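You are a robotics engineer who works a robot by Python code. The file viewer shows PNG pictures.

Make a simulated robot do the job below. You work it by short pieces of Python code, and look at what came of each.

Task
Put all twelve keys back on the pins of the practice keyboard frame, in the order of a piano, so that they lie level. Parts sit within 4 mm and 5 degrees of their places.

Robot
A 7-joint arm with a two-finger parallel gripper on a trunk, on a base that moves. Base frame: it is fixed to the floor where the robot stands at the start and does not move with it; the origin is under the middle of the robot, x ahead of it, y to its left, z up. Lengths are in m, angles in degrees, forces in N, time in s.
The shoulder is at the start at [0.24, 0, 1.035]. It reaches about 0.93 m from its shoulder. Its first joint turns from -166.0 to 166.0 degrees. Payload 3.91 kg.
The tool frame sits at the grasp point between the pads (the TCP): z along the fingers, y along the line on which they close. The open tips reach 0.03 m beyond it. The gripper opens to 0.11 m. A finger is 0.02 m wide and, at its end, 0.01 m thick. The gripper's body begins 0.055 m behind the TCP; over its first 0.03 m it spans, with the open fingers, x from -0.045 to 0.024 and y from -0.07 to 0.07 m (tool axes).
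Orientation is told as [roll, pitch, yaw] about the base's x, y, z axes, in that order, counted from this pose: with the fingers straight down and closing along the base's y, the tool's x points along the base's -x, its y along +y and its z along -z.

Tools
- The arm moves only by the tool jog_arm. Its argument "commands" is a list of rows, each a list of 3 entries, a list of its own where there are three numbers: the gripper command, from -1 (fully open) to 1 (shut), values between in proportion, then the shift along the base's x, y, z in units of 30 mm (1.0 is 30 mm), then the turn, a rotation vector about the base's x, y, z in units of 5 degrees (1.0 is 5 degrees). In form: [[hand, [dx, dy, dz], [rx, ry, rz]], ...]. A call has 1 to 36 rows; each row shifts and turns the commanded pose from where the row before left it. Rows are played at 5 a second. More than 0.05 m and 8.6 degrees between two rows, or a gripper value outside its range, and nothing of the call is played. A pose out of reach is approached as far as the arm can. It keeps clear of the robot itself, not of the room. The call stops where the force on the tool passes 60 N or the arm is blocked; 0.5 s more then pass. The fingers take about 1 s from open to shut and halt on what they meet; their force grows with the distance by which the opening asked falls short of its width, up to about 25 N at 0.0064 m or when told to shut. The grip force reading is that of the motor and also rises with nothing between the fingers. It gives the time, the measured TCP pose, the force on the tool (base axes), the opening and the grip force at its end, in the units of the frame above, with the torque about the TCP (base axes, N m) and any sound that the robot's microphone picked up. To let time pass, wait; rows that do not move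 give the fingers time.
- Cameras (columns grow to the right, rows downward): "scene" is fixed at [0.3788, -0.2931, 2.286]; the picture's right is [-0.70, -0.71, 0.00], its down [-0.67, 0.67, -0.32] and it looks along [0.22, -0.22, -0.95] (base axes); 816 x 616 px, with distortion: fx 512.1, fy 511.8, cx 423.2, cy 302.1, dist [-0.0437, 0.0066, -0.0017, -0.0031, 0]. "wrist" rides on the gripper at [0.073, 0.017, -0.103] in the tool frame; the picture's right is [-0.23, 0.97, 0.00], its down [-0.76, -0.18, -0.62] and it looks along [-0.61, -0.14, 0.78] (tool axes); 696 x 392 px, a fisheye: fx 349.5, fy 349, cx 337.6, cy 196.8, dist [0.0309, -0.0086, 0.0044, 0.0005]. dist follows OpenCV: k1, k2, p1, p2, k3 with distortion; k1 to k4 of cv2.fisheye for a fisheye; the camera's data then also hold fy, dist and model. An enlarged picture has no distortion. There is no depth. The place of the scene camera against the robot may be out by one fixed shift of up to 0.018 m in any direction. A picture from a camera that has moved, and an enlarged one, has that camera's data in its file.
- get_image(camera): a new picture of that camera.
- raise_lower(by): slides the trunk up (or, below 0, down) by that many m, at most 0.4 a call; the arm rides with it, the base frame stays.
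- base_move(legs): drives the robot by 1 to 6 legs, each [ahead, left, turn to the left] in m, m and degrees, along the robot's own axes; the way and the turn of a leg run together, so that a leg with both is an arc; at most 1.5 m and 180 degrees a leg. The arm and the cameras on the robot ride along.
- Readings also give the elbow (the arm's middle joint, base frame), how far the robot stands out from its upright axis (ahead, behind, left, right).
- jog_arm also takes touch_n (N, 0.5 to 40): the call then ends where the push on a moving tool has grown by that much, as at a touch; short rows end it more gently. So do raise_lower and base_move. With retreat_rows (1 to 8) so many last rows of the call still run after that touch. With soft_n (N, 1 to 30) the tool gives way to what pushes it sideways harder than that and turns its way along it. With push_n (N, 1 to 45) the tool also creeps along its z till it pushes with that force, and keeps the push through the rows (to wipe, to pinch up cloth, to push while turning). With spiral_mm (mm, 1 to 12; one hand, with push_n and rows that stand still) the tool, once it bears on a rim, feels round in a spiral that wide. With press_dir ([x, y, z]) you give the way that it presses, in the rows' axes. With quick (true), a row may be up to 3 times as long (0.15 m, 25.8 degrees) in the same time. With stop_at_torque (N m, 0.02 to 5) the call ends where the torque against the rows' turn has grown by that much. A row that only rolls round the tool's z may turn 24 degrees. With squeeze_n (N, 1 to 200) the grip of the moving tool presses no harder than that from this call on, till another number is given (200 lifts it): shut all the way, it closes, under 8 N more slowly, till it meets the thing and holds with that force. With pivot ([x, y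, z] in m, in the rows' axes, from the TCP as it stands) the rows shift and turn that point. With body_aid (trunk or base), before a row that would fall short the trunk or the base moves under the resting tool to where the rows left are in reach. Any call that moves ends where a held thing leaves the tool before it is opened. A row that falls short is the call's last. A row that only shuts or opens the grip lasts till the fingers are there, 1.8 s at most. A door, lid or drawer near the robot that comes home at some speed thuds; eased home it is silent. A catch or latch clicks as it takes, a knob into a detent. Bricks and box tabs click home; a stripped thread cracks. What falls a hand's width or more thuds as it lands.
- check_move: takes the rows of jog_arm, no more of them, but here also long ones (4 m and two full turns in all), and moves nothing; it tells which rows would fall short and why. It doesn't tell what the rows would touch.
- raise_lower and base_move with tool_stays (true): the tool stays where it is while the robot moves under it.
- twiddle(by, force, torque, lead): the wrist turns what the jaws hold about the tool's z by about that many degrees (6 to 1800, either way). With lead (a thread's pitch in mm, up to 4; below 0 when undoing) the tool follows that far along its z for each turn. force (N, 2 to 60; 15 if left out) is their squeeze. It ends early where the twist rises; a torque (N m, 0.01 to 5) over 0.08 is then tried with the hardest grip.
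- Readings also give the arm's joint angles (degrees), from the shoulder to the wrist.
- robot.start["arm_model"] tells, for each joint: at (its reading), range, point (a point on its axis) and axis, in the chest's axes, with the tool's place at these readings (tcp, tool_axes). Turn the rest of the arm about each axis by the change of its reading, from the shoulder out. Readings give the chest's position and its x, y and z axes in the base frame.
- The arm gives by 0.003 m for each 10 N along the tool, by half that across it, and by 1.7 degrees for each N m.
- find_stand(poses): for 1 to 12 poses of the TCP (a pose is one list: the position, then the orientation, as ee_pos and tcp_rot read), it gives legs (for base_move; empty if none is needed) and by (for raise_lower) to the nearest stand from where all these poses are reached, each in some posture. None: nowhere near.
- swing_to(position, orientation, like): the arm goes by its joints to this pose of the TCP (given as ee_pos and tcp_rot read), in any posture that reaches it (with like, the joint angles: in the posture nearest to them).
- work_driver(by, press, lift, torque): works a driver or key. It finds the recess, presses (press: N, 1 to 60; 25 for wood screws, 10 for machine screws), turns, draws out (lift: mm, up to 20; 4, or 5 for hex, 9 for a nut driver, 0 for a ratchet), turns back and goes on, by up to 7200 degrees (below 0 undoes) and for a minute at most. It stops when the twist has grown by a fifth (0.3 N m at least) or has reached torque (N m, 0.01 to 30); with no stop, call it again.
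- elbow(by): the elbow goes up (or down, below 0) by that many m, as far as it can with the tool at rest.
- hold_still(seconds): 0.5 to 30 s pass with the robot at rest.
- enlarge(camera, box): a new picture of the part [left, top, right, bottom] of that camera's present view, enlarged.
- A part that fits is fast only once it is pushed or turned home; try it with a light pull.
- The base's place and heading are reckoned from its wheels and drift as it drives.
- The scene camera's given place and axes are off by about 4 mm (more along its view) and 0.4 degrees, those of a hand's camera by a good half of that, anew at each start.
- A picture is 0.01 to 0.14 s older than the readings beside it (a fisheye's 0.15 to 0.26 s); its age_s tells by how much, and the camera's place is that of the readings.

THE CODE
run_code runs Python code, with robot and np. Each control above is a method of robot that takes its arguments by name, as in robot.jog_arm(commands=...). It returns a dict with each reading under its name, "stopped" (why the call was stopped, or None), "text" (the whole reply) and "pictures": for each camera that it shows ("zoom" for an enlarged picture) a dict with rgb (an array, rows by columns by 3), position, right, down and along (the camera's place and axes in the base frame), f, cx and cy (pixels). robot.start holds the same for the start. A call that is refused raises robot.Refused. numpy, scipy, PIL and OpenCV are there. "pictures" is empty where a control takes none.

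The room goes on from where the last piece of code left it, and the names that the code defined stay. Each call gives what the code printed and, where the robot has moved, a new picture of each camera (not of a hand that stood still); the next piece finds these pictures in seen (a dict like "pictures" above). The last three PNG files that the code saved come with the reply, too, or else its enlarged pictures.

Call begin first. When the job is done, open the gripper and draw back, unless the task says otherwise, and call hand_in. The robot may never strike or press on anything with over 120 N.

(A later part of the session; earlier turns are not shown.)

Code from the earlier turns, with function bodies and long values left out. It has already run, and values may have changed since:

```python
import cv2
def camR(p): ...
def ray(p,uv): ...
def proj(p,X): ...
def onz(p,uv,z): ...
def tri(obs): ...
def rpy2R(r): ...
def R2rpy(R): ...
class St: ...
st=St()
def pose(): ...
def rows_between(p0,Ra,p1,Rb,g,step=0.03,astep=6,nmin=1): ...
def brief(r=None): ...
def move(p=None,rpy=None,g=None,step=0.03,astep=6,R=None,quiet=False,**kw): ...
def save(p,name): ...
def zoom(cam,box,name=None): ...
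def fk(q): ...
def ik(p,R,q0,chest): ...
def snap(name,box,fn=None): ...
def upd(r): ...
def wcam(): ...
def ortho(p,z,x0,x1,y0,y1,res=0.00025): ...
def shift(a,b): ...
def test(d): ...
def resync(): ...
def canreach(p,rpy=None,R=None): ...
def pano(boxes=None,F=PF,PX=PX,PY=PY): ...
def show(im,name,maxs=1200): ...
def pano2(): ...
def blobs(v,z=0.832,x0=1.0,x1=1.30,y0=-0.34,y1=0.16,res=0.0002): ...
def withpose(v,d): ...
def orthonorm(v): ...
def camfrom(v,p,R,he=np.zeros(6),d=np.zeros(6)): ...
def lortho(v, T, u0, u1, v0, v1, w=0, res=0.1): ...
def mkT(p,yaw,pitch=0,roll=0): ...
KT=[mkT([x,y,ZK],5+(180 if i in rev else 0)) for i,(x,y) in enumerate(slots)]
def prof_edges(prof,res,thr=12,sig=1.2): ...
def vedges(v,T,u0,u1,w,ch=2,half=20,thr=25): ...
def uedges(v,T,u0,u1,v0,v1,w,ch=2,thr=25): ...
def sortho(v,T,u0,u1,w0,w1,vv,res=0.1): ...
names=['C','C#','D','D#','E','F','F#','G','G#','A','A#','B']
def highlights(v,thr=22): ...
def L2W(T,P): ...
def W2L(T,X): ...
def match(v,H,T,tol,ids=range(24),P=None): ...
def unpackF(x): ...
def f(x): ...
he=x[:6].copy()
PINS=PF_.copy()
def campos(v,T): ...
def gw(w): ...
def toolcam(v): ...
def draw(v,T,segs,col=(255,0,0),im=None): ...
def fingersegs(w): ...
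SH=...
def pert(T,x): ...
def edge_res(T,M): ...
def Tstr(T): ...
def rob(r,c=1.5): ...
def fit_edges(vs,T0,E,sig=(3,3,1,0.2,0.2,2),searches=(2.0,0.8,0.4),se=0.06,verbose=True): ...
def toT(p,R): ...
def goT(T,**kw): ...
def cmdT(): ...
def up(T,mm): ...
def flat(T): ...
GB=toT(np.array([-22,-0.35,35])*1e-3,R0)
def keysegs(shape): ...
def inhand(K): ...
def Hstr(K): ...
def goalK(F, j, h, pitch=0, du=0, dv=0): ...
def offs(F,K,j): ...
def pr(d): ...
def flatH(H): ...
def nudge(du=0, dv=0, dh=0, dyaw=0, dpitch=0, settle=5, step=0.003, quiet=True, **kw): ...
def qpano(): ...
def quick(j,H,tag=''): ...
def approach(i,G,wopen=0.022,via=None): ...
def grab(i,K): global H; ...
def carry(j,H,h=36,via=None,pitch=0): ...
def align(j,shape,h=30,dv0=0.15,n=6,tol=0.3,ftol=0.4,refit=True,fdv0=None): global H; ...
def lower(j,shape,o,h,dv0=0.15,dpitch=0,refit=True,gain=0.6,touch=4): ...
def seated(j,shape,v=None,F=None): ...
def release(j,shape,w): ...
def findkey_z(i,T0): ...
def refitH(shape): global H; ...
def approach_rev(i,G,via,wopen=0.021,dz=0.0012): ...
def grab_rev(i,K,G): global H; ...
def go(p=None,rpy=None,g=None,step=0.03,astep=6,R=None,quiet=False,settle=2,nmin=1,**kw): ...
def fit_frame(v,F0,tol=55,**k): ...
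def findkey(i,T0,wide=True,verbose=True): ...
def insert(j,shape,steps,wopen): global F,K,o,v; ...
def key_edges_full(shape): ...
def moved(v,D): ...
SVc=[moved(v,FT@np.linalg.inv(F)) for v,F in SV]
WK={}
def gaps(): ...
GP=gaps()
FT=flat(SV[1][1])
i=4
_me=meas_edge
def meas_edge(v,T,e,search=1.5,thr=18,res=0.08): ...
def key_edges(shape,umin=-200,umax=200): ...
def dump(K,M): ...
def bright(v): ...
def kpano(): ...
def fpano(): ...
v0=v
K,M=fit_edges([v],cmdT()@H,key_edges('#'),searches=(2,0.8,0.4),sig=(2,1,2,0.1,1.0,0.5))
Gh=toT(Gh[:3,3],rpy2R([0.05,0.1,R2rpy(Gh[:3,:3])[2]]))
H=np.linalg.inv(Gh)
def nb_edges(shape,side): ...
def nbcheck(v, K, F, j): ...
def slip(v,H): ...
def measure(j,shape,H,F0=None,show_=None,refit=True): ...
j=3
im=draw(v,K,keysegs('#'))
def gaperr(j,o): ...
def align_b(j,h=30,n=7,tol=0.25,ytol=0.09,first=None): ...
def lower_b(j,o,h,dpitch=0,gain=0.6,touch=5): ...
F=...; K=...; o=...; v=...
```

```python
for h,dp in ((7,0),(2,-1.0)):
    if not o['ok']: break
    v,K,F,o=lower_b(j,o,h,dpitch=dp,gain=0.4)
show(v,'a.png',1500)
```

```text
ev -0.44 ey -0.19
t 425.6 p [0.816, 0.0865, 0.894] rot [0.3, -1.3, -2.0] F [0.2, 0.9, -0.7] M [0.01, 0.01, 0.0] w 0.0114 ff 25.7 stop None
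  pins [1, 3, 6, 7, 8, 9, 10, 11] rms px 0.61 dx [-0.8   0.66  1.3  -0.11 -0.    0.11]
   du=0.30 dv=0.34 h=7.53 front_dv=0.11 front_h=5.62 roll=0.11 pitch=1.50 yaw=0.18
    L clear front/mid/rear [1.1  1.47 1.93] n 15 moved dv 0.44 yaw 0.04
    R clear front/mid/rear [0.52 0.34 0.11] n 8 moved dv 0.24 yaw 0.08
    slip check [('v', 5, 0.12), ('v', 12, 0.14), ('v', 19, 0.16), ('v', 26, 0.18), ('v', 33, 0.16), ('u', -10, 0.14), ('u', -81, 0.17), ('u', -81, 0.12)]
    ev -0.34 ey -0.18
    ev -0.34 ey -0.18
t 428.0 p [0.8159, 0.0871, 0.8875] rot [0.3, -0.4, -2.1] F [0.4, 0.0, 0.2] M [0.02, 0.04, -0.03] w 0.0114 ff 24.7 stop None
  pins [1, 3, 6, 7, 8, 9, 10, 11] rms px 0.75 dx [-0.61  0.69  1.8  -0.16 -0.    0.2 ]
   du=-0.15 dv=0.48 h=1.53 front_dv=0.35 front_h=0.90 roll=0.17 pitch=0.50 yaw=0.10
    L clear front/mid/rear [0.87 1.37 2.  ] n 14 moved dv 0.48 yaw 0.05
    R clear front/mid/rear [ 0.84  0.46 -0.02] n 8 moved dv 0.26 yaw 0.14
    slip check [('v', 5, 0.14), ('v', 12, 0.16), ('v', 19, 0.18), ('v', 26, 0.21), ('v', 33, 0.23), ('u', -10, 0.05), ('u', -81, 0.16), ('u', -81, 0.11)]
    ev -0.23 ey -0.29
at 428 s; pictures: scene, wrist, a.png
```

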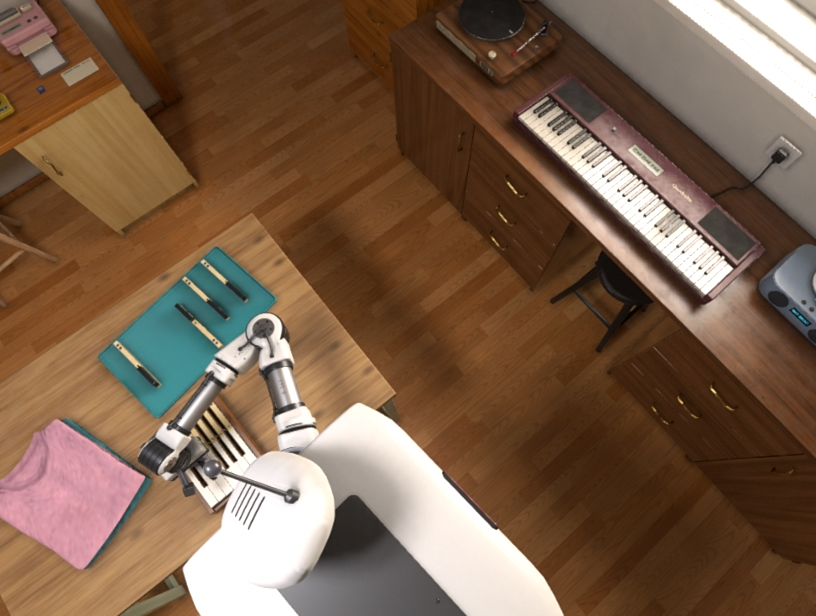

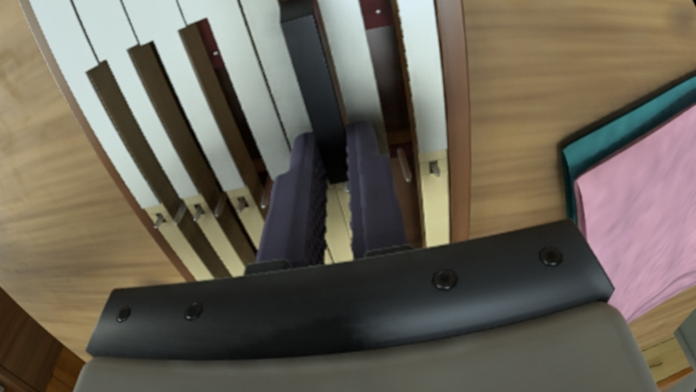

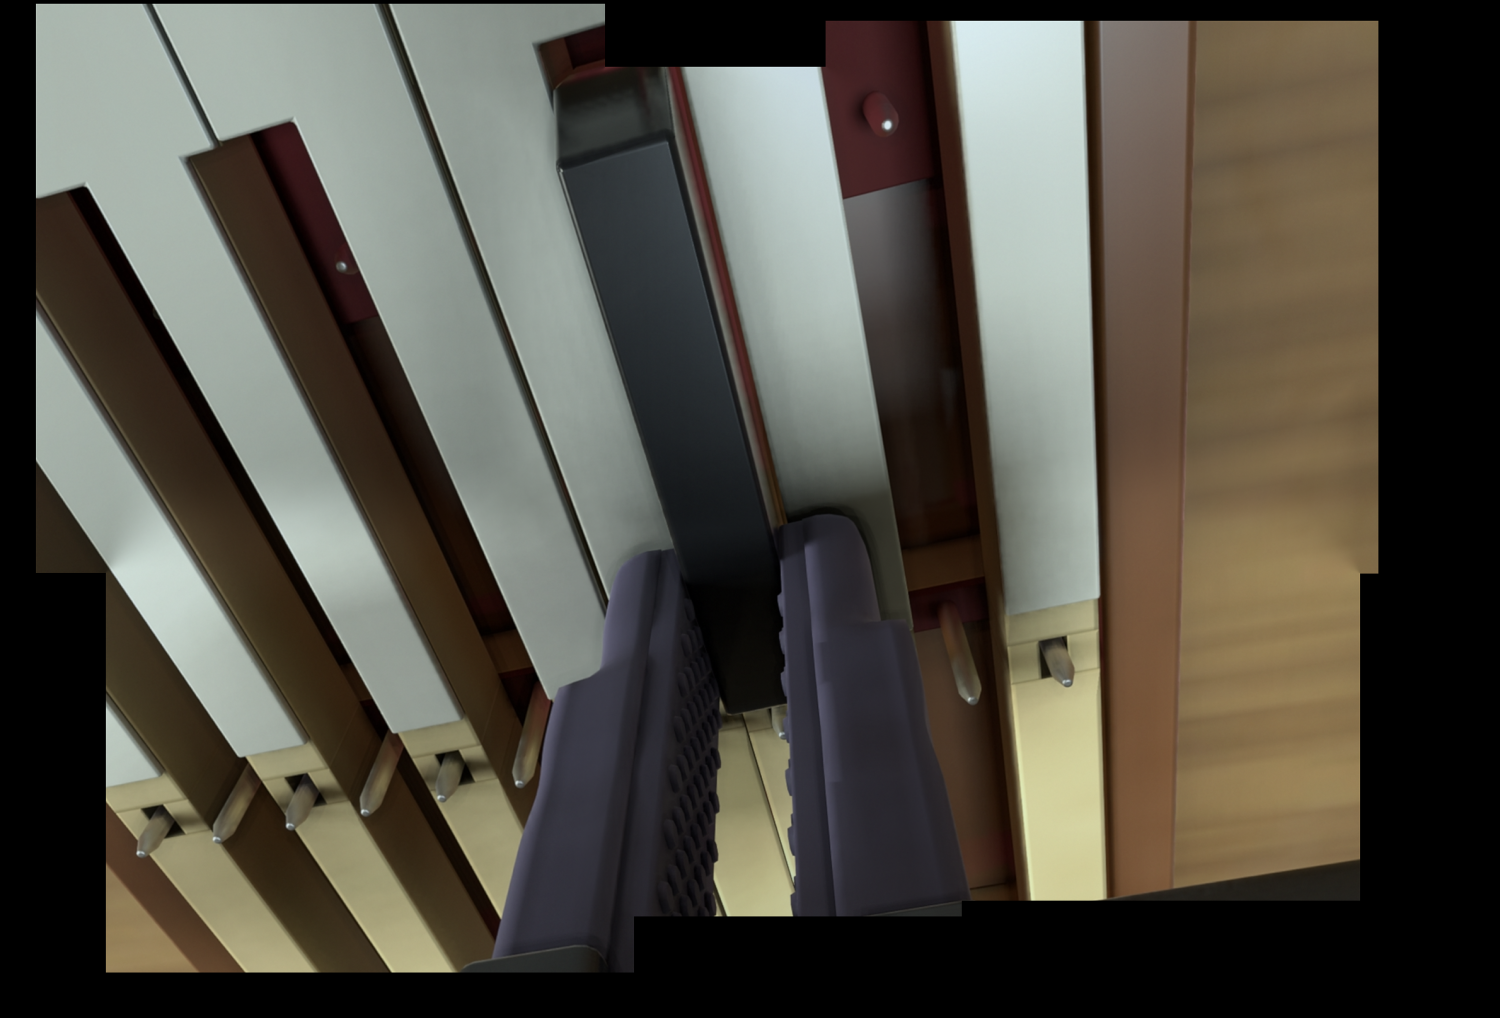

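```python
def release_b(j):
    r=go(g=gw(0.0155),settle=6)
    r=goT(up(cmdT(),22),step=0.004,settle=0,quiet=True)
    r=goT(up(cmdT(),45),step=0.015,settle=0,quiet=True)
def survey(poses,placed_black=()):
    global SVc,GP
    S_=[]
    for p,o_ in poses:
        c=canreach(p,o_)
        if 'every' not in c: print(c); continue
        go(p,o_,g=-1,settle=5,quiet=True); v=pano2(); v=camfrom(v,*v['cmd'],he); F,m=fit_frame(v,FT,thr=14); S_.append((v,F))
    SVc=[moved(v,FT@np.linalg.inv(F)) for v,F in S_]
    for j_ in (0,2,4,5,7,9,11):
        K_,M=fit_edges(SVc,goalK(FT,j_,0.0),key_edges_full(names[j_]),searches=(1.2,0.7,0.4),sig=(2,1,0.5,0.05,0.1,0.5),verbose=False); WK[j_]=np.linalg.inv(FT)@K_; print(names[j_],len(M),end=''); pr(offs(FT,K_,j_))
    GP=gaps()
    show(np.hstack([lortho(v,F,-160,125,-100,100,-7,0.3) for v,F in S_]),'a.png',2000)
    return S_
release_b(j)
SV=survey((([0.84,0.06,0.96],[0,5,-2]),([0.80,0.06,0.97],[0,15,-2])))
```

```text
t 430.0 p [0.816, 0.0873, 0.8875] rot [0.1, -0.1, -2.0] F [0.4, 0.6, -0.5] M [-0.03, 0.02, 0.01] w 0.0153 ff 0.0 stop None
  pins [0, 1, 2, 3, 4, 5, 6, 7, 8, 9, 10, 11, 18, 20, 22] rms px 0.52 dx [-1.4   3.55  0.36  0.01 -0.35  0.05]
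  pins [0, 1, 2, 3, 4, 5, 6, 7, 8, 9, 10, 11, 13, 18, 20, 22] rms px 0.57 dx [-1.69  1.27  0.47  0.12 -0.12  0.07]
C 76   du=0.83 dv=-0.17 h=0.37 front_dv=-0.25 front_h=0.13 roll=0.02 pitch=0.12 yaw=0.04
D 73   du=-0.14 dv=0.44 h=1.08 front_dv=-0.37 front_h=0.81 roll=0.01 pitch=0.13 yaw=0.39
E 83   du=-0.60 dv=0.54 h=0.25 front_dv=-0.22 front_h=0.17 roll=0.00 pitch=0.04 yaw=0.37
F 85   du=0.14 dv=0.53 h=-0.23 front_dv=-0.36 front_h=-0.55 roll=0.00 pitch=0.15 yaw=0.43
G 89   du=0.59 dv=0.45 h=0.29 front_dv=0.18 front_h=0.10 roll=-0.01 pitch=0.09 yaw=0.13
A 91   du=-0.70 dv=0.76 h=0.94 front_dv=0.78 front_h=0.77 roll=-0.01 pitch=0.08 yaw=-0.01
B 90   du=0.17 dv=0.84 h=0.70 front_dv=0.40 front_h=0.47 roll=-0.02 pitch=0.11 yaw=0.22
C# [(-0.21, 0.78), (0.12, 0.51), (0.53, 0.18)]
D# [(-0.06, 0.78), (0.51, 0.8), (1.24, 0.82)]
F# [(0.04, 0.6), (0.47, 0.82), (1.01, 1.11)]
G# [(0.51, 0.54), (0.6, 0.65), (0.72, 0.78)]
A# [(0.64, 0.98), (0.79, 0.81), (0.99, 0.59)]
at 436 s; pictures: scene, wrist, a.png
```

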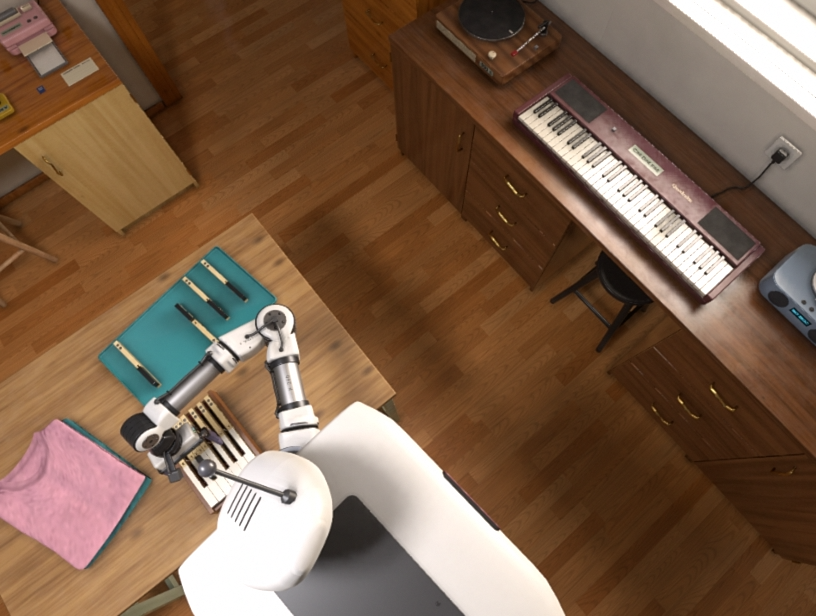

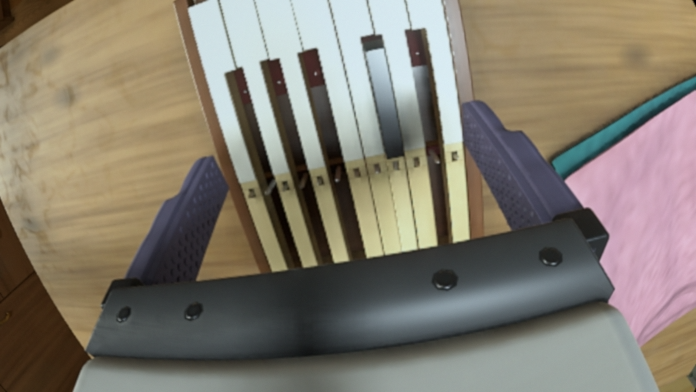

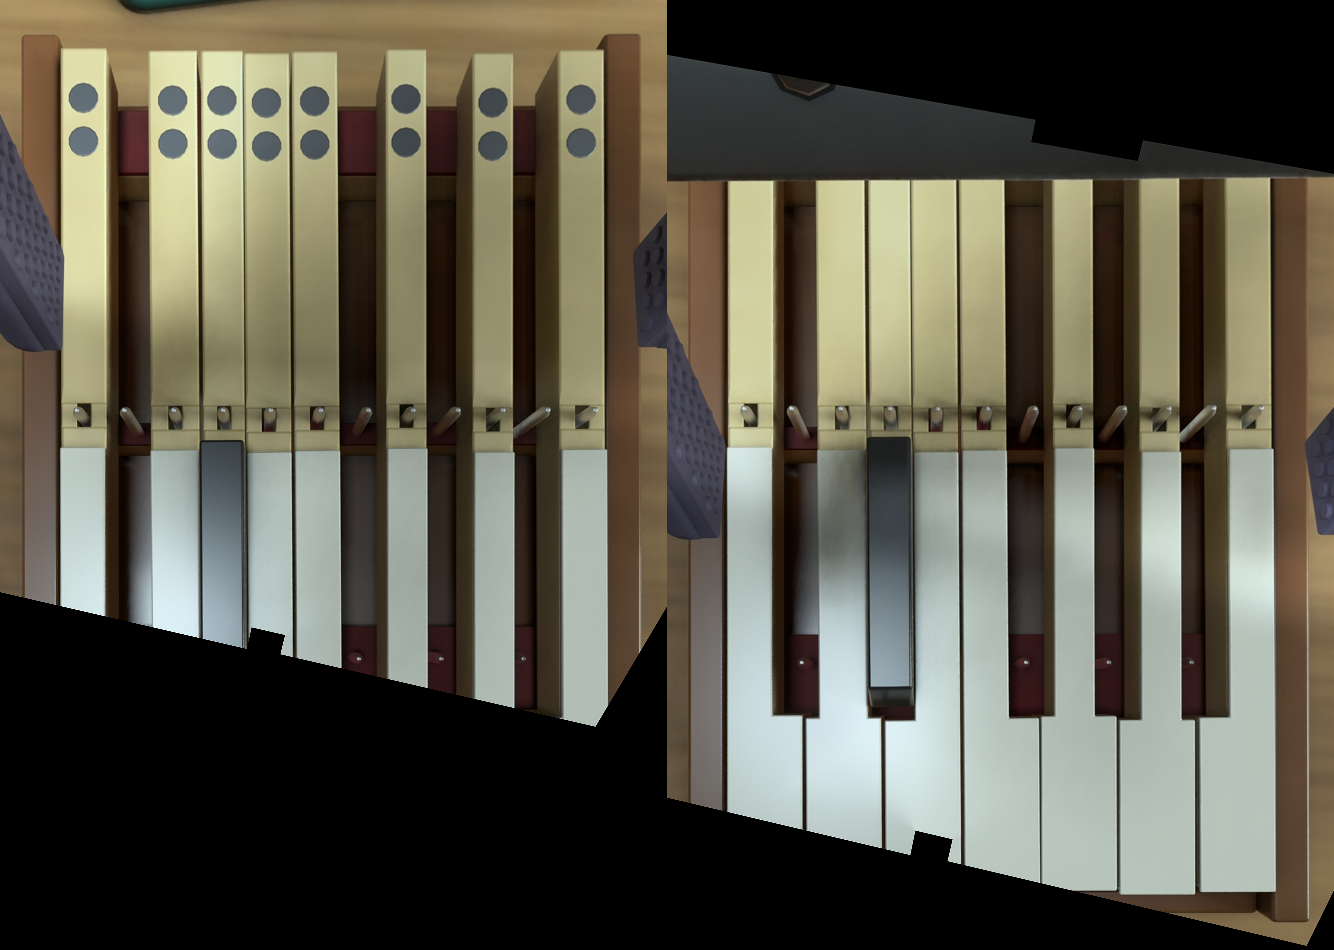

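```python
for j_,(dv_,yw) in {0:(-0.05,0.04),2:(0.48,0.385),4:(0.57,0.37),5:(0.56,0.43),7:(0.41,0.13),9:(0.45,0.0),11:(0.58,0.2)}.items():
    WK[j_]=mkT(np.array([WK[j_][0,3]*1e3,PINS[j_,1]+dv_,-8.0])*1e-3,yw,-0.12)
GP=gaps()
FT[:3,3]+=np.array([-0.0008,0.0006,0.0012])
def pick_black(i,via=None):
    global H
    T0=flat(KT[i]); T0[:3,3]+=np.array([-0.001,-0.0005,0]); Tg=T0@GB
    for T in (via or []):
        r=goT(T,g=gw(0.022),quiet=True,settle=0); assert not r['stopped']
    Th=up(Tg,60); c=canreach(Th[:3,3],R=Th[:3,:3]); assert 'every' in c,c
    r=goT(Th,g=gw(0.022),quiet=True); assert not r['stopped']
    c=canreach(Tg[:3,3],R=Tg[:3,:3]); assert 'every' in c,c
    r=goT(up(Tg,16),step=0.015,settle=5); assert not r['stopped']; print(r['joint angles'])
    v=kpano(); K,M=fit_edges([v],T0,key_edges('#'),searches=(4.5,2,0.8,0.4),sig=(3,3,1.5,0.1,0.1,1)); print(Hstr(K))
    show(draw(bright(v),K,keysegs('#')),'b.png',800)
    assert (np.abs(edge_res(K,M))<0.15).sum()>=12
    r=goT(flat(K)@GB,step=0.003,settle=5,touch_n=5); assert not r['stopped']
    v=kpano(); K,M=fit_edges([v],flat(K),key_edges('#'),searches=(2,0.8,0.4),sig=(3,3,1.5,0.1,0.1,1)); print(Hstr(K))
    e=((np.linalg.inv(K)@cmdT())[:3,3]-GB[:3,3])*1e3
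    if abs(e[2])>0.9 or abs(e[1])>0.9 or abs(e[0])>1.3:
        r=goT(flat(K)@GB,step=0.003,settle=5,quiet=True)
        v=kpano(); K,M=fit_edges([v],flat(K),key_edges('#'),searches=(2,0.8,0.4),sig=(3,3,1.5,0.1,0.1,1)); print(Hstr(K))
    r=go(g=1.0,settle=5); assert not r['stopped']; H=inhand(K)
    r=goT(up(cmdT(),14),step=0.004,settle=5); assert not r['stopped']
    assert st.r['finger_force']>15 and 0.009<st.r['gripper_width']<0.015
    v=kpano(); K,M=fit_edges([v],cmdT()@H,key_edges('#'),searches=(2,0.8,0.4),sig=(2,1,2,0.05,0.2,0.5)); print(Hstr(K))
    show(draw(bright(v),K,keysegs('#')),'b.png',800)
    assert (np.abs(edge_res(K,M))<0.15).sum()>=10
    H=inhand(K); return H
i=1;j=1
H=pick_black(i); carry(j,H,h=38,pitch=1.5)
v,K,F,o=align_b(j,h=29); show(v,'a.png',1500)
```

```text
C# [(-0.12, 0.81), (0.2, 0.56), (0.61, 0.22)]
D# [(-0.02, 0.79), (0.54, 0.8), (1.27, 0.82)]
F# [(0.04, 0.64), (0.46, 0.86), (1.0, 1.15)]
G# [(0.32, 0.68), (0.42, 0.78), (0.55, 0.91)]
A# [(0.35, 0.94), (0.5, 0.79), (0.69, 0.59)]
t 440.4 p [1.1442, 0.0671, 0.8729] rot [0.0, 0.3, 4.8] F [-0.6, 0.5, -0.8] M [-0.04, 0.03, 0.01] w 0.0219 ff 0.1 stop None
[18.2, 84.3, -86.1, 70.6, 83.6, -91.9, 47.4]
  edges 22 / 23 inl 20 med|r| 0.019 dx [-0.36 -0.11 -0.59 -0.02 -0.04  0.12]
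tcp in key [-21.6   -0.21  51.61] rpy [ 0.02  0.04 -0.12]
t 442.8 p [1.1439, 0.0671, 0.8549] rot [0.0, 0.3, 4.8] F [-1.5, -0.7, 0.5] M [0.0, -0.04, -0.02] w 0.0219 ff 0.0 stop None
  edges 16 / 23 inl 15 med|r| 0.008 dx [-1.7  -0.37 -0.08  0.03  0.   -0.02]
tcp in key [-20.3    0.03  35.08] rpy [-0.03 -0.    0.02]
  edges 16 / 23 inl 16 med|r| 0.008 dx [-0.47  0.49 -0.1   0.03  0.   -0.01]
tcp in key [-21.53  -0.83  35.1 ] rpy [-0.03 -0.    0.01]
t 445.9 p [1.1415, 0.0648, 0.8536] rot [-0.1, 0.3, 4.8] F [-0.8, 0.8, -0.3] M [0.0, 0.01, 0.02] w 0.0113 ff 25.1 stop None
t 447.8 p [1.1412, 0.0656, 0.868] rot [0.1, 0.4, 4.8] F [0.7, 1.0, -0.1] M [-0.01, 0.05, -0.02] w 0.0113 ff 24.8 stop None
  edges 13 / 23 inl 13 med|r| 0.008 dx [-0.64 -0.8   0.83  0.   -0.01  0.05]
tcp in key [-20.88  -0.01  34.28] rpy [-0.03  0.01 -0.03]
t 454.6 p [0.8168, 0.1156, 0.9233] rot [0.0, -1.3, -2.6] F [-0.1, -0.1, -0.9] M [0.02, 0.02, -0.01] w 0.0113 ff 24.7 stop None
[24.7, 85.9, -84.9, 132.3, 89.1, -96.9, 110.1]
  pins [4, 5, 6, 7, 8, 9] rms px 0.43 dx [ 0.96 -0.61  0.08 -0.03 -0.    0.44]
   du=-0.00 dv=0.61 h=37.95 front_dv=1.18 front_h=36.04 roll=0.03 pitch=1.50 yaw=-0.44
    L clear front/mid/rear [-0.29  0.28  1.01] n 15 moved dv 0.13 yaw -0.11
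    R clear front/mid/rear [ 1.81  0.74 -0.63] n 7 moved dv 0.23 yaw -0.12
    slip check [('v', 40, -0.08), ('u', -81, -0.54), ('u', -81, 0.35)]
    ev 0.23 ey -0.55
  pins [4, 5, 6, 7, 8, 9] rms px 0.47 dx [-0.09 -0.17  0.01 -0.02 -0.    0.29]
   du=1.07 dv=-0.05 h=29.07 front_dv=-0.39 front_h=27.16 roll=0.02 pitch=1.50 yaw=0.26
    L clear front/mid/rear [1.44 0.93 0.28] n 14 moved dv 0.12 yaw -0.12
    R clear front/mid/rear [0.03 0.03 0.02] n 8 moved dv 0.27 yaw -0.12
    slip check []
    ev -0.45 ey 0.17
  pins [4, 5, 6, 7, 8, 9] rms px 0.34 dx [ 0.18 -0.76  0.01 -0.01 -0.    0.1 ]
   du=-0.01 dv=0.85 h=28.99 front_dv=0.43 front_h=27.08 roll=0.01 pitch=1.50 yaw=0.33
    L clear front/mid/rear [ 0.71  0.1  -0.69] n 14 moved dv 0.20 yaw -0.12
    R clear front/mid/rear [0.88 0.87 0.86] n 8 moved dv 0.34 yaw -0.05
    slip check []
    ev 0.39 ey 0.20
  pins [4, 5, 6, 7, 8, 9] rms px 0.36 dx [ 0.23 -1.05  0.4  -0.   -0.   -0.03]
   du=-0.04 dv=0.87 h=28.61 front_dv=0.47 front_h=26.70 roll=0.00 pitch=1.50 yaw=0.31
    L clear front/mid/rear [ 0.66  0.13 -0.54] n 16 moved dv 0.24 yaw -0.08
    R clear front/mid/rear [0.88 0.9  0.92] n 8 moved dv 0.33 yaw -0.08
    slip check []
    ev 0.38 ey 0.18
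  pins [4, 5, 6, 7, 8, 9] rms px 0.44 dx [-0.1  -0.56 -0.65 -0.01 -0.    0.09]
   du=0.58 dv=0.11 h=30.06 front_dv=0.02 front_h=28.15 roll=0.01 pitch=1.50 yaw=0.07
    L clear front/mid/rear [1.02 0.89 0.74] n 15 moved dv 0.25 yaw -0.05
    R clear front/mid/rear [ 0.48  0.16 -0.26] n 8 moved dv 0.31 yaw -0.10
    slip check []
    ev -0.37 ey -0.07
  pins [4, 5, 6, 7, 8, 9] rms px 0.42 dx [-0.9  -0.51  0.21 -0.04 -0.    0.29]
   du=1.32 dv=0.31 h=28.16 front_dv=0.41 front_h=26.25 roll=0.04 pitch=1.50 yaw=-0.08
    L clear front/mid/rear [0.65 0.56 0.45] n 15 moved dv 0.12 yaw -0.18
    R clear front/mid/rear [ 0.88  0.38 -0.25] n 8 moved dv 0.29 yaw -0.13
    slip check []
    ev -0.09 ey -0.14
  pins [4, 5, 6, 7, 8, 9] rms px 0.42 dx [-1.2  -1.16  0.63 -0.02 -0.    0.1 ]
   du=0.64 dv=1.03 h=28.57 front_dv=0.77 front_h=26.66 roll=0.02 pitch=1.50 yaw=0.20
    L clear front/mid/rear [ 0.3  -0.21 -0.86] n 16 moved dv 0.07 yaw -0.18
    R clear front/mid/rear [1.18 1.13 1.06] n 8 moved dv 0.25 yaw -0.15
    slip check []
    ev 0.67 ey 0.15
NOT ALIGNED
at 467 s; pictures: scene, wrist, b.png, a.png
```

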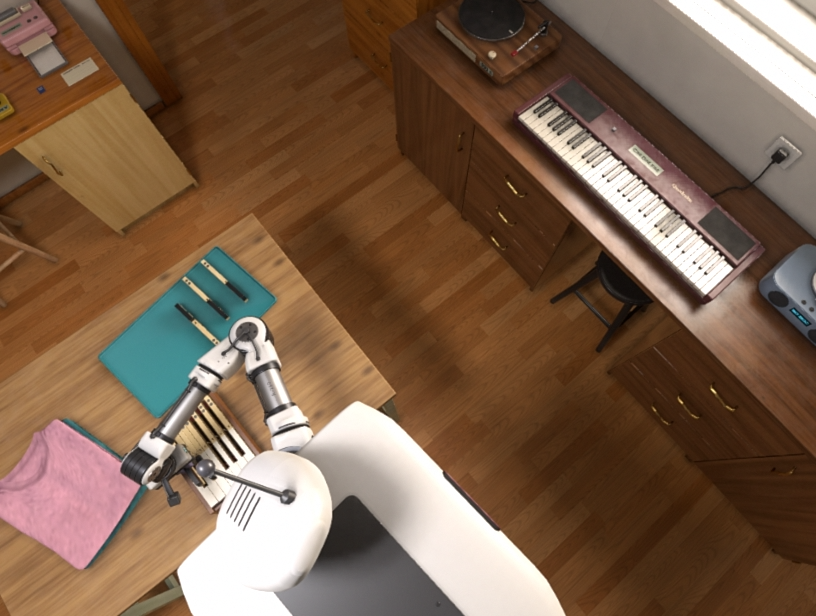

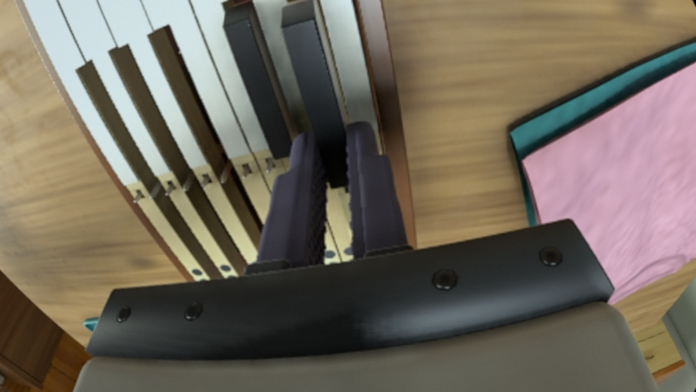

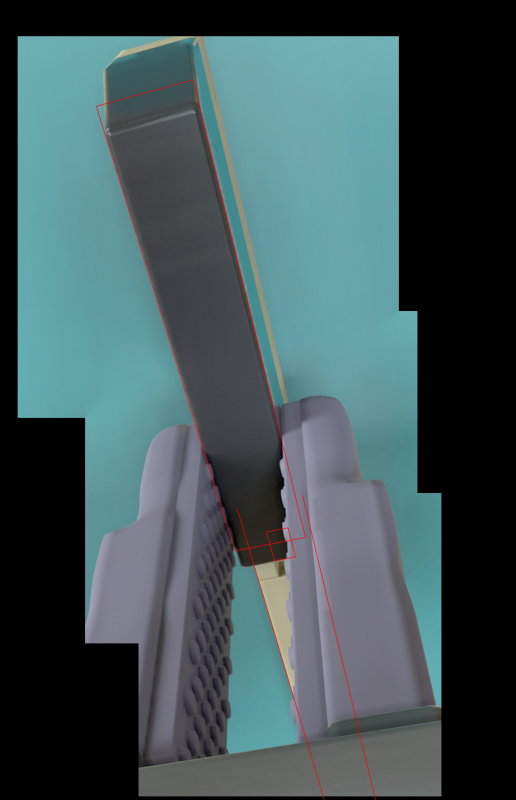

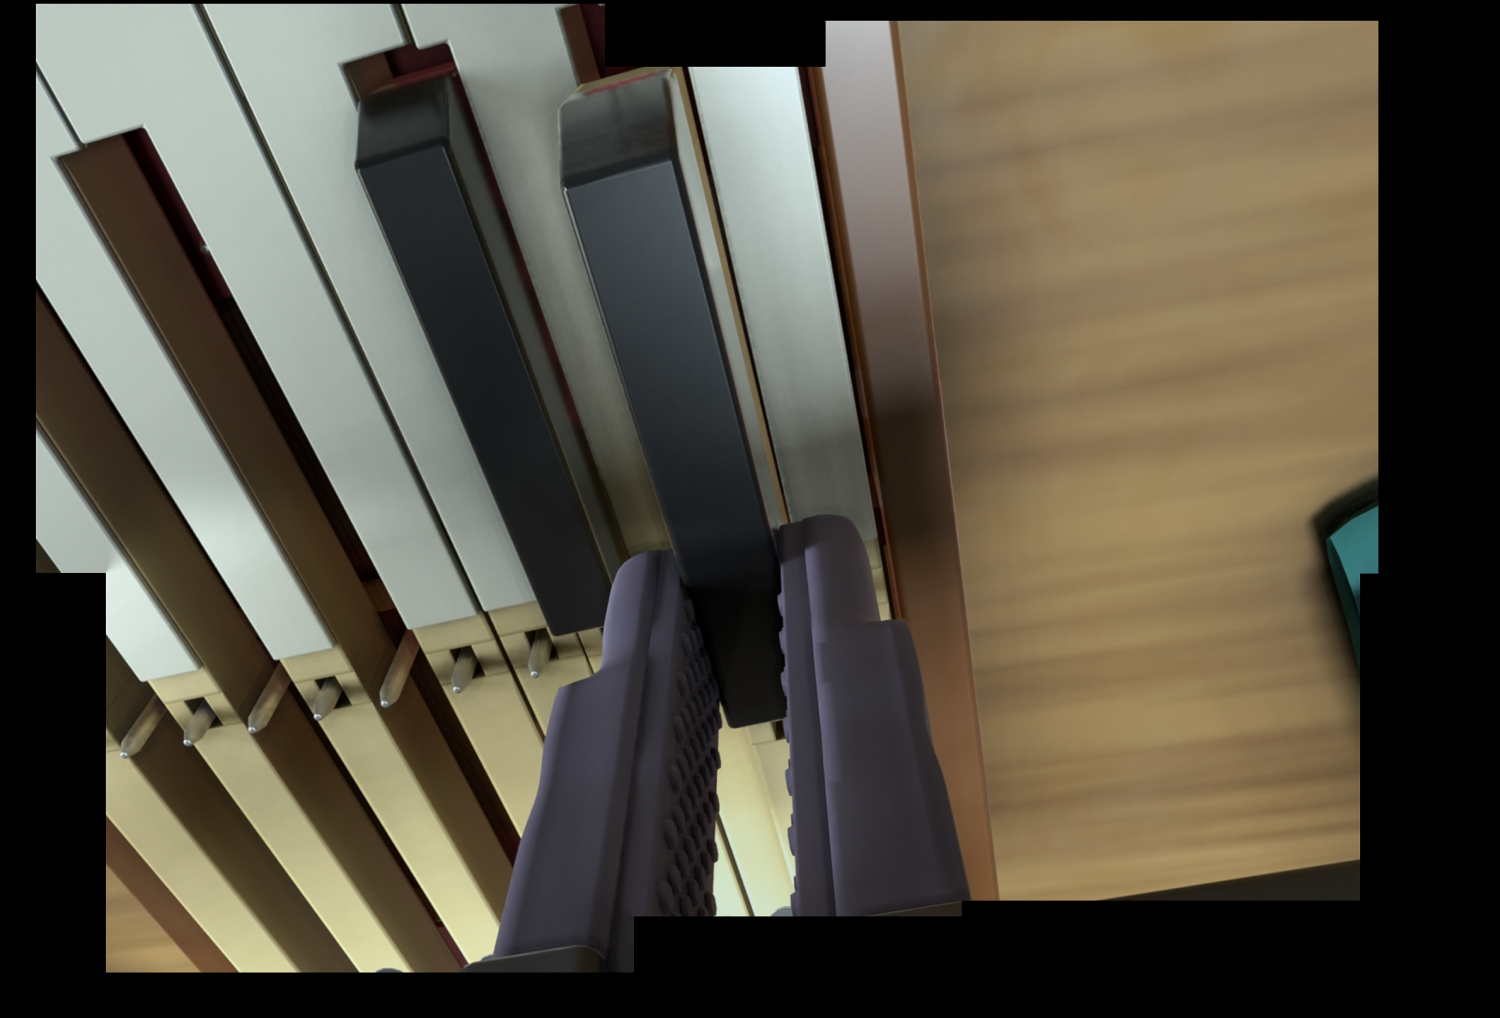

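```python
def fit_black(v,T0,searches=(2,0.8,0.4),sig=(3,3,1.5,0.1,0.1,1)):
    T=T0
    # lateral first, then the strong rear edge of the ebony with a wide search
    Ev=[e for e in key_edges('#') if e[0]=='v' and abs(e[1])>6]
    T,M=fit_edges([v],T,Ev,searches=searches[:2],sig=(0.01,3,0.05,0.02,0.02,0.3),verbose=False)
    m=_me(v,T,('u',-10.45,-4.5,-2.8,14,0,1),7,25); assert m is not None
    T=pert(T,[edge_res(T,[m])[0],0,0,0,0,0])
    K,M=fit_edges([v],T,key_edges('#'),searches=(2,0.8,0.4),sig=sig)
    r_=edge_res(K,M); nu=[round(float(m[0][1])) for m,x in zip(M,r_) if m[0][0]=='u' and abs(x)<0.2]
    print(Hstr(K),'u-edges',nu); assert -10 in nu and -81 in nu
    return K,M
Tback=cmdT()
goT(up(cmdT(),35),step=0.01,settle=0,quiet=True)
go([1.10,0.05,0.93],[0,0,0],step=0.025,settle=0,quiet=True); go([1.14,0.05,0.885],[0,0,0],step=0.015,settle=4)
v=kpano(); K,M=fit_black(v,cmdT()@H,sig=(2,1,2,0.05,0.2,0.5)); dump(K,M); H=inhand(K)
show(draw(bright(v),K,keysegs('#')),'a.png',1200)
```

```text
t 473.0 p [1.139, 0.0536, 0.8823] rot [-0.2, -0.1, -0.4] F [-0.7, 0.2, -0.2] M [-0.01, 0.02, 0.02] w 0.0113 ff 25.2 stop None
  edges 16 / 23 inl 16 med|r| 0.012 dx [-0.95  0.18  1.25 -0.   -0.01  0.09]
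tcp in key [-23.76  -0.15  33.03] rpy [-0.03  0.02 -0.07] u-edges [-10, -81, -81]
('v', -6.25, 5.0, 11.0, 0.0, 0.0, 1.0) 122 0.03
('v', -6.25, 12.0, 18.0, 0.0, 0.0, 1.0) 129 0.02
('v', -6.25, 19.0, 25.0, 0.0, 0.0, 1.0) 128 0.01
('v', -6.25, 26.0, 32.0, 0.0, 0.0, 1.0) 134 0.01
('v', -6.25, 33.0, 39.0, 0.0, 0.0, 1.0) 98 -0.03
('v', 6.25, -84.0, -78.0, -17.9, 0.0, -1.0) 43 0.01
('v', 6.25, -76.0, -70.0, -17.9, 0.0, -1.0) 51 0.0
('v', 6.25, -68.0, -62.0, -17.9, 0.0, -1.0) 52 0.01
('v', 6.25, -60.0, -54.0, -17.9, 0.0, -1.0) 53 0.01
('v', 6.25, -52.0, -46.0, -17.9, 0.0, -1.0) 55 0.0
('v', 6.25, -44.0, -38.0, -17.9, 0.0, -1.0) 55 -0.01
('v', 6.25, -36.0, -30.0, -17.9, 0.0, -1.0) 55 -0.04
('v', -2.1, 0.6, 2.8, 0.0, 0.0, -1.0) 52 -0.02
('u', -10.45, -5.0, -3.0, 14.0, 0.0, 1.0) 56 0.01
('u', -80.85, -4.0, 0.0, 14.0, 0.0, 1.0) 26 0.04
('u', -80.85, 0.0, 4.0, 14.0, 0.0, 1.0) 37 -0.06
at 473 s; pictures: scene, wrist, a.png
```

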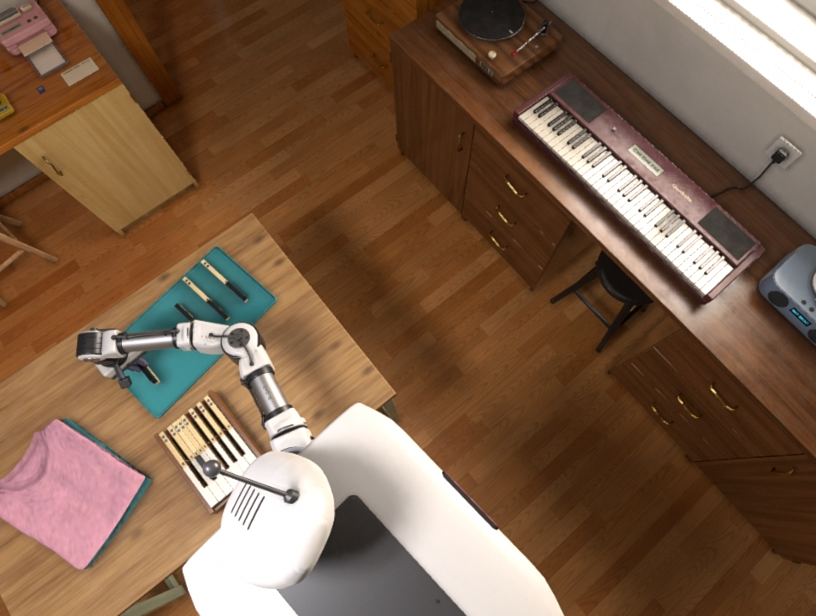

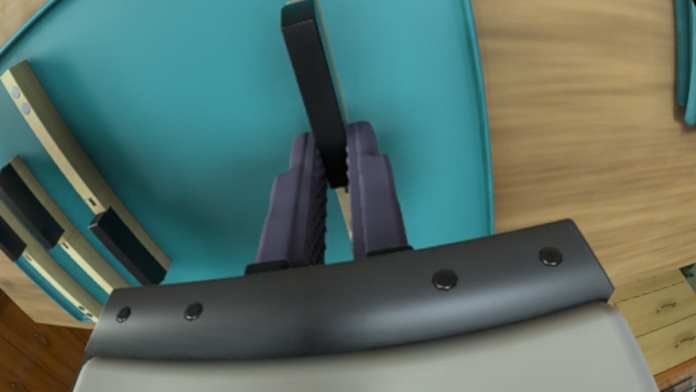

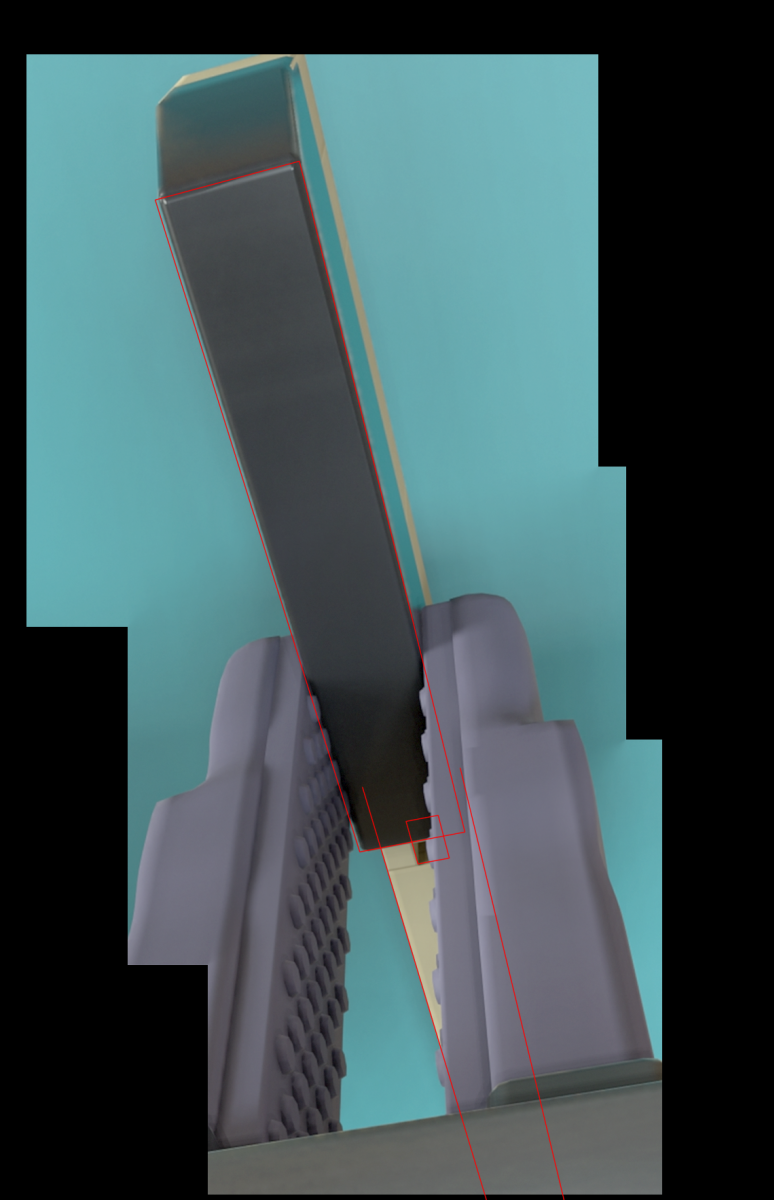

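```python
def carry2(j,H,h=36,pitch=1.5):
    r=goT(up(cmdT(),60),step=0.015,quiet=True,settle=0); assert not r['stopped']
    Tt=goalK(FT,j,h,pitch)@np.linalg.inv(H)
    r=goT(up(Tt,22),step=0.025,astep=5,quiet=True,settle=0); assert not r['stopped']
    r=goT(Tt,step=0.008,settle=5); assert not r['stopped']
carry2(j,H)
v,K,F,o=align_b(j,h=29,tol=0.33,ytol=0.13,n=8)
for h in (24,):
    if not o['ok']: break
    v,K,F,o=lower_b(j,o,h)
show(draw(v,K,keysegs('#')),'a.png',1500)
```

```text
t 479.4 p [0.8156, 0.1157, 0.9203] rot [-0.2, -1.4, -2.6] F [0.6, 0.2, -0.9] M [0.01, 0.03, 0.02] w 0.0113 ff 25.0 stop None
  pins [4, 5, 6, 7, 8, 9] rms px 0.42 dx [ 0.3  -0.61 -0.11 -0.01 -0.    0.16]
   du=0.34 dv=0.61 h=36.12 front_dv=0.81 front_h=34.21 roll=0.01 pitch=1.50 yaw=-0.16
    L clear front/mid/rear [0.23 0.52 0.89] n 16 moved dv 0.38 yaw -0.00
    R clear front/mid/rear [ 1.49  0.58 -0.57] n 8 moved dv 0.38 yaw 0.06
    slip check [('u', -10, 0.13), ('u', -81, 0.16), ('u', -81, 0.11)]
    ev 0.03 ey -0.40
  pins [4, 5, 6, 7, 8, 9] rms px 0.33 dx [ 0.32  0.23  0.18 -0.02 -0.    0.32]
   du=0.36 dv=-0.26 h=28.72 front_dv=-0.36 front_h=26.81 roll=0.02 pitch=1.50 yaw=0.08
    L clear front/mid/rear [1.42 1.22 0.96] n 15 moved dv 0.21 yaw -0.10
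    R clear front/mid/rear [ 0.19 -0.19 -0.68] n 7 moved dv 0.29 yaw -0.05
    slip check [('u', -10, 0.12), ('u', -81, 0.16), ('u', -81, 0.11)]
    ev -0.71 ey -0.06
  pins [4, 5, 6, 7, 8, 9] rms px 0.36 dx [ 0.18  0.73  0.44 -0.02 -0.    0.32]
   du=0.38 dv=-0.27 h=28.75 front_dv=-0.37 front_h=26.84 roll=0.02 pitch=1.50 yaw=0.08
    L clear front/mid/rear [1.44 1.23 0.97] n 15 moved dv 0.21 yaw -0.10
    R clear front/mid/rear [ 0.18 -0.21 -0.7 ] n 7 moved dv 0.30 yaw -0.05
    slip check [('u', -10, 0.12), ('u', -81, 0.16), ('u', -81, 0.11)]
    ev -0.72 ey -0.06
  pins [5, 6, 7, 8, 9, 13] rms px 1.54 dx [ 0.91 -0.73  0.01 -0.07 -0.03 -0.61]
   du=-1.48 dv=1.69 h=29.48 front_dv=0.35 front_h=27.61 roll=0.07 pitch=1.47 yaw=1.05
    L clear front/mid/rear [ 0.29 -0.35 -1.17] n 15 moved dv 0.58 yaw 0.58
    R clear front/mid/rear [1.43 1.53 1.66] n 7 moved dv 0.52 yaw 0.60
    slip check [('u', -10, 0.12), ('u', -81, 0.16), ('u', -81, 0.11)]
    ev 0.94 ey 0.25
  pins [4, 5, 6, 7, 8, 9] rms px 0.31 dx [ 0.01  0.08  0.64 -0.   -0.   -0.07]
   du=1.19 dv=0.24 h=28.30 front_dv=-0.20 front_h=26.39 roll=0.00 pitch=1.50 yaw=0.34
    L clear front/mid/rear [ 1.31  0.72 -0.05] n 15 moved dv 0.20 yaw -0.10
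    R clear front/mid/rear [0.23 0.28 0.33] n 8 moved dv 0.32 yaw -0.08
    slip check [('u', -10, 0.12), ('u', -81, 0.16), ('u', -81, 0.11)]
    ev -0.22 ey 0.21
  pins [4, 5, 6, 7, 8, 9] rms px 0.46 dx [ 0.53 -0.21  0.66 -0.02 -0.    0.27]
   du=0.34 dv=0.67 h=28.99 front_dv=0.86 front_h=27.08 roll=0.02 pitch=1.50 yaw=-0.15
    L clear front/mid/rear [0.14 0.32 0.56] n 16 moved dv 0.24 yaw -0.07
    R clear front/mid/rear [ 1.38  0.73 -0.1 ] n 7 moved dv 0.30 yaw -0.10
    slip check [('u', -10, 0.12), ('u', -81, 0.16), ('u', -81, 0.11)]
    ev 0.21 ey -0.28
  pins [4, 5, 6, 7, 8, 9] rms px 0.43 dx [-0.55  0.21 -0.26 -0.01 -0.    0.23]
   du=1.29 dv=0.10 h=29.92 front_dv=0.00 front_h=28.01 roll=0.01 pitch=1.50 yaw=0.08
    L clear front/mid/rear [1.04 0.86 0.62] n 15 moved dv 0.21 yaw -0.08
    R clear front/mid/rear [ 0.69  0.12 -0.6 ] n 8 moved dv 0.34 yaw 0.07
    slip check [('u', -10, 0.12), ('u', -81, 0.16), ('u', -81, 0.12)]
    ev -0.37 ey -0.13
  pins [4, 5, 6, 7, 8, 9, 10, 13] rms px 1.42 dx [ 1.37 -0.26 -1.41 -0.15  0.03  0.  ]
   du=-1.64 dv=0.83 h=30.30 front_dv=0.33 front_h=28.36 roll=0.15 pitch=1.53 yaw=0.39
    L clear front/mid/rear [1.4  0.82 0.09] n 14 moved dv 0.90 yaw -0.03
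    R clear front/mid/rear [0.48 0.37 0.23] n 7 moved dv 0.81 yaw 0.08
    slip check [('u', -10, 0.12), ('u', -81, 0.17), ('u', -81, 0.12)]
    ev -0.23 ey 0.15
NOT ALIGNED
at 493 s; pictures: scene, wrist, a.png
```

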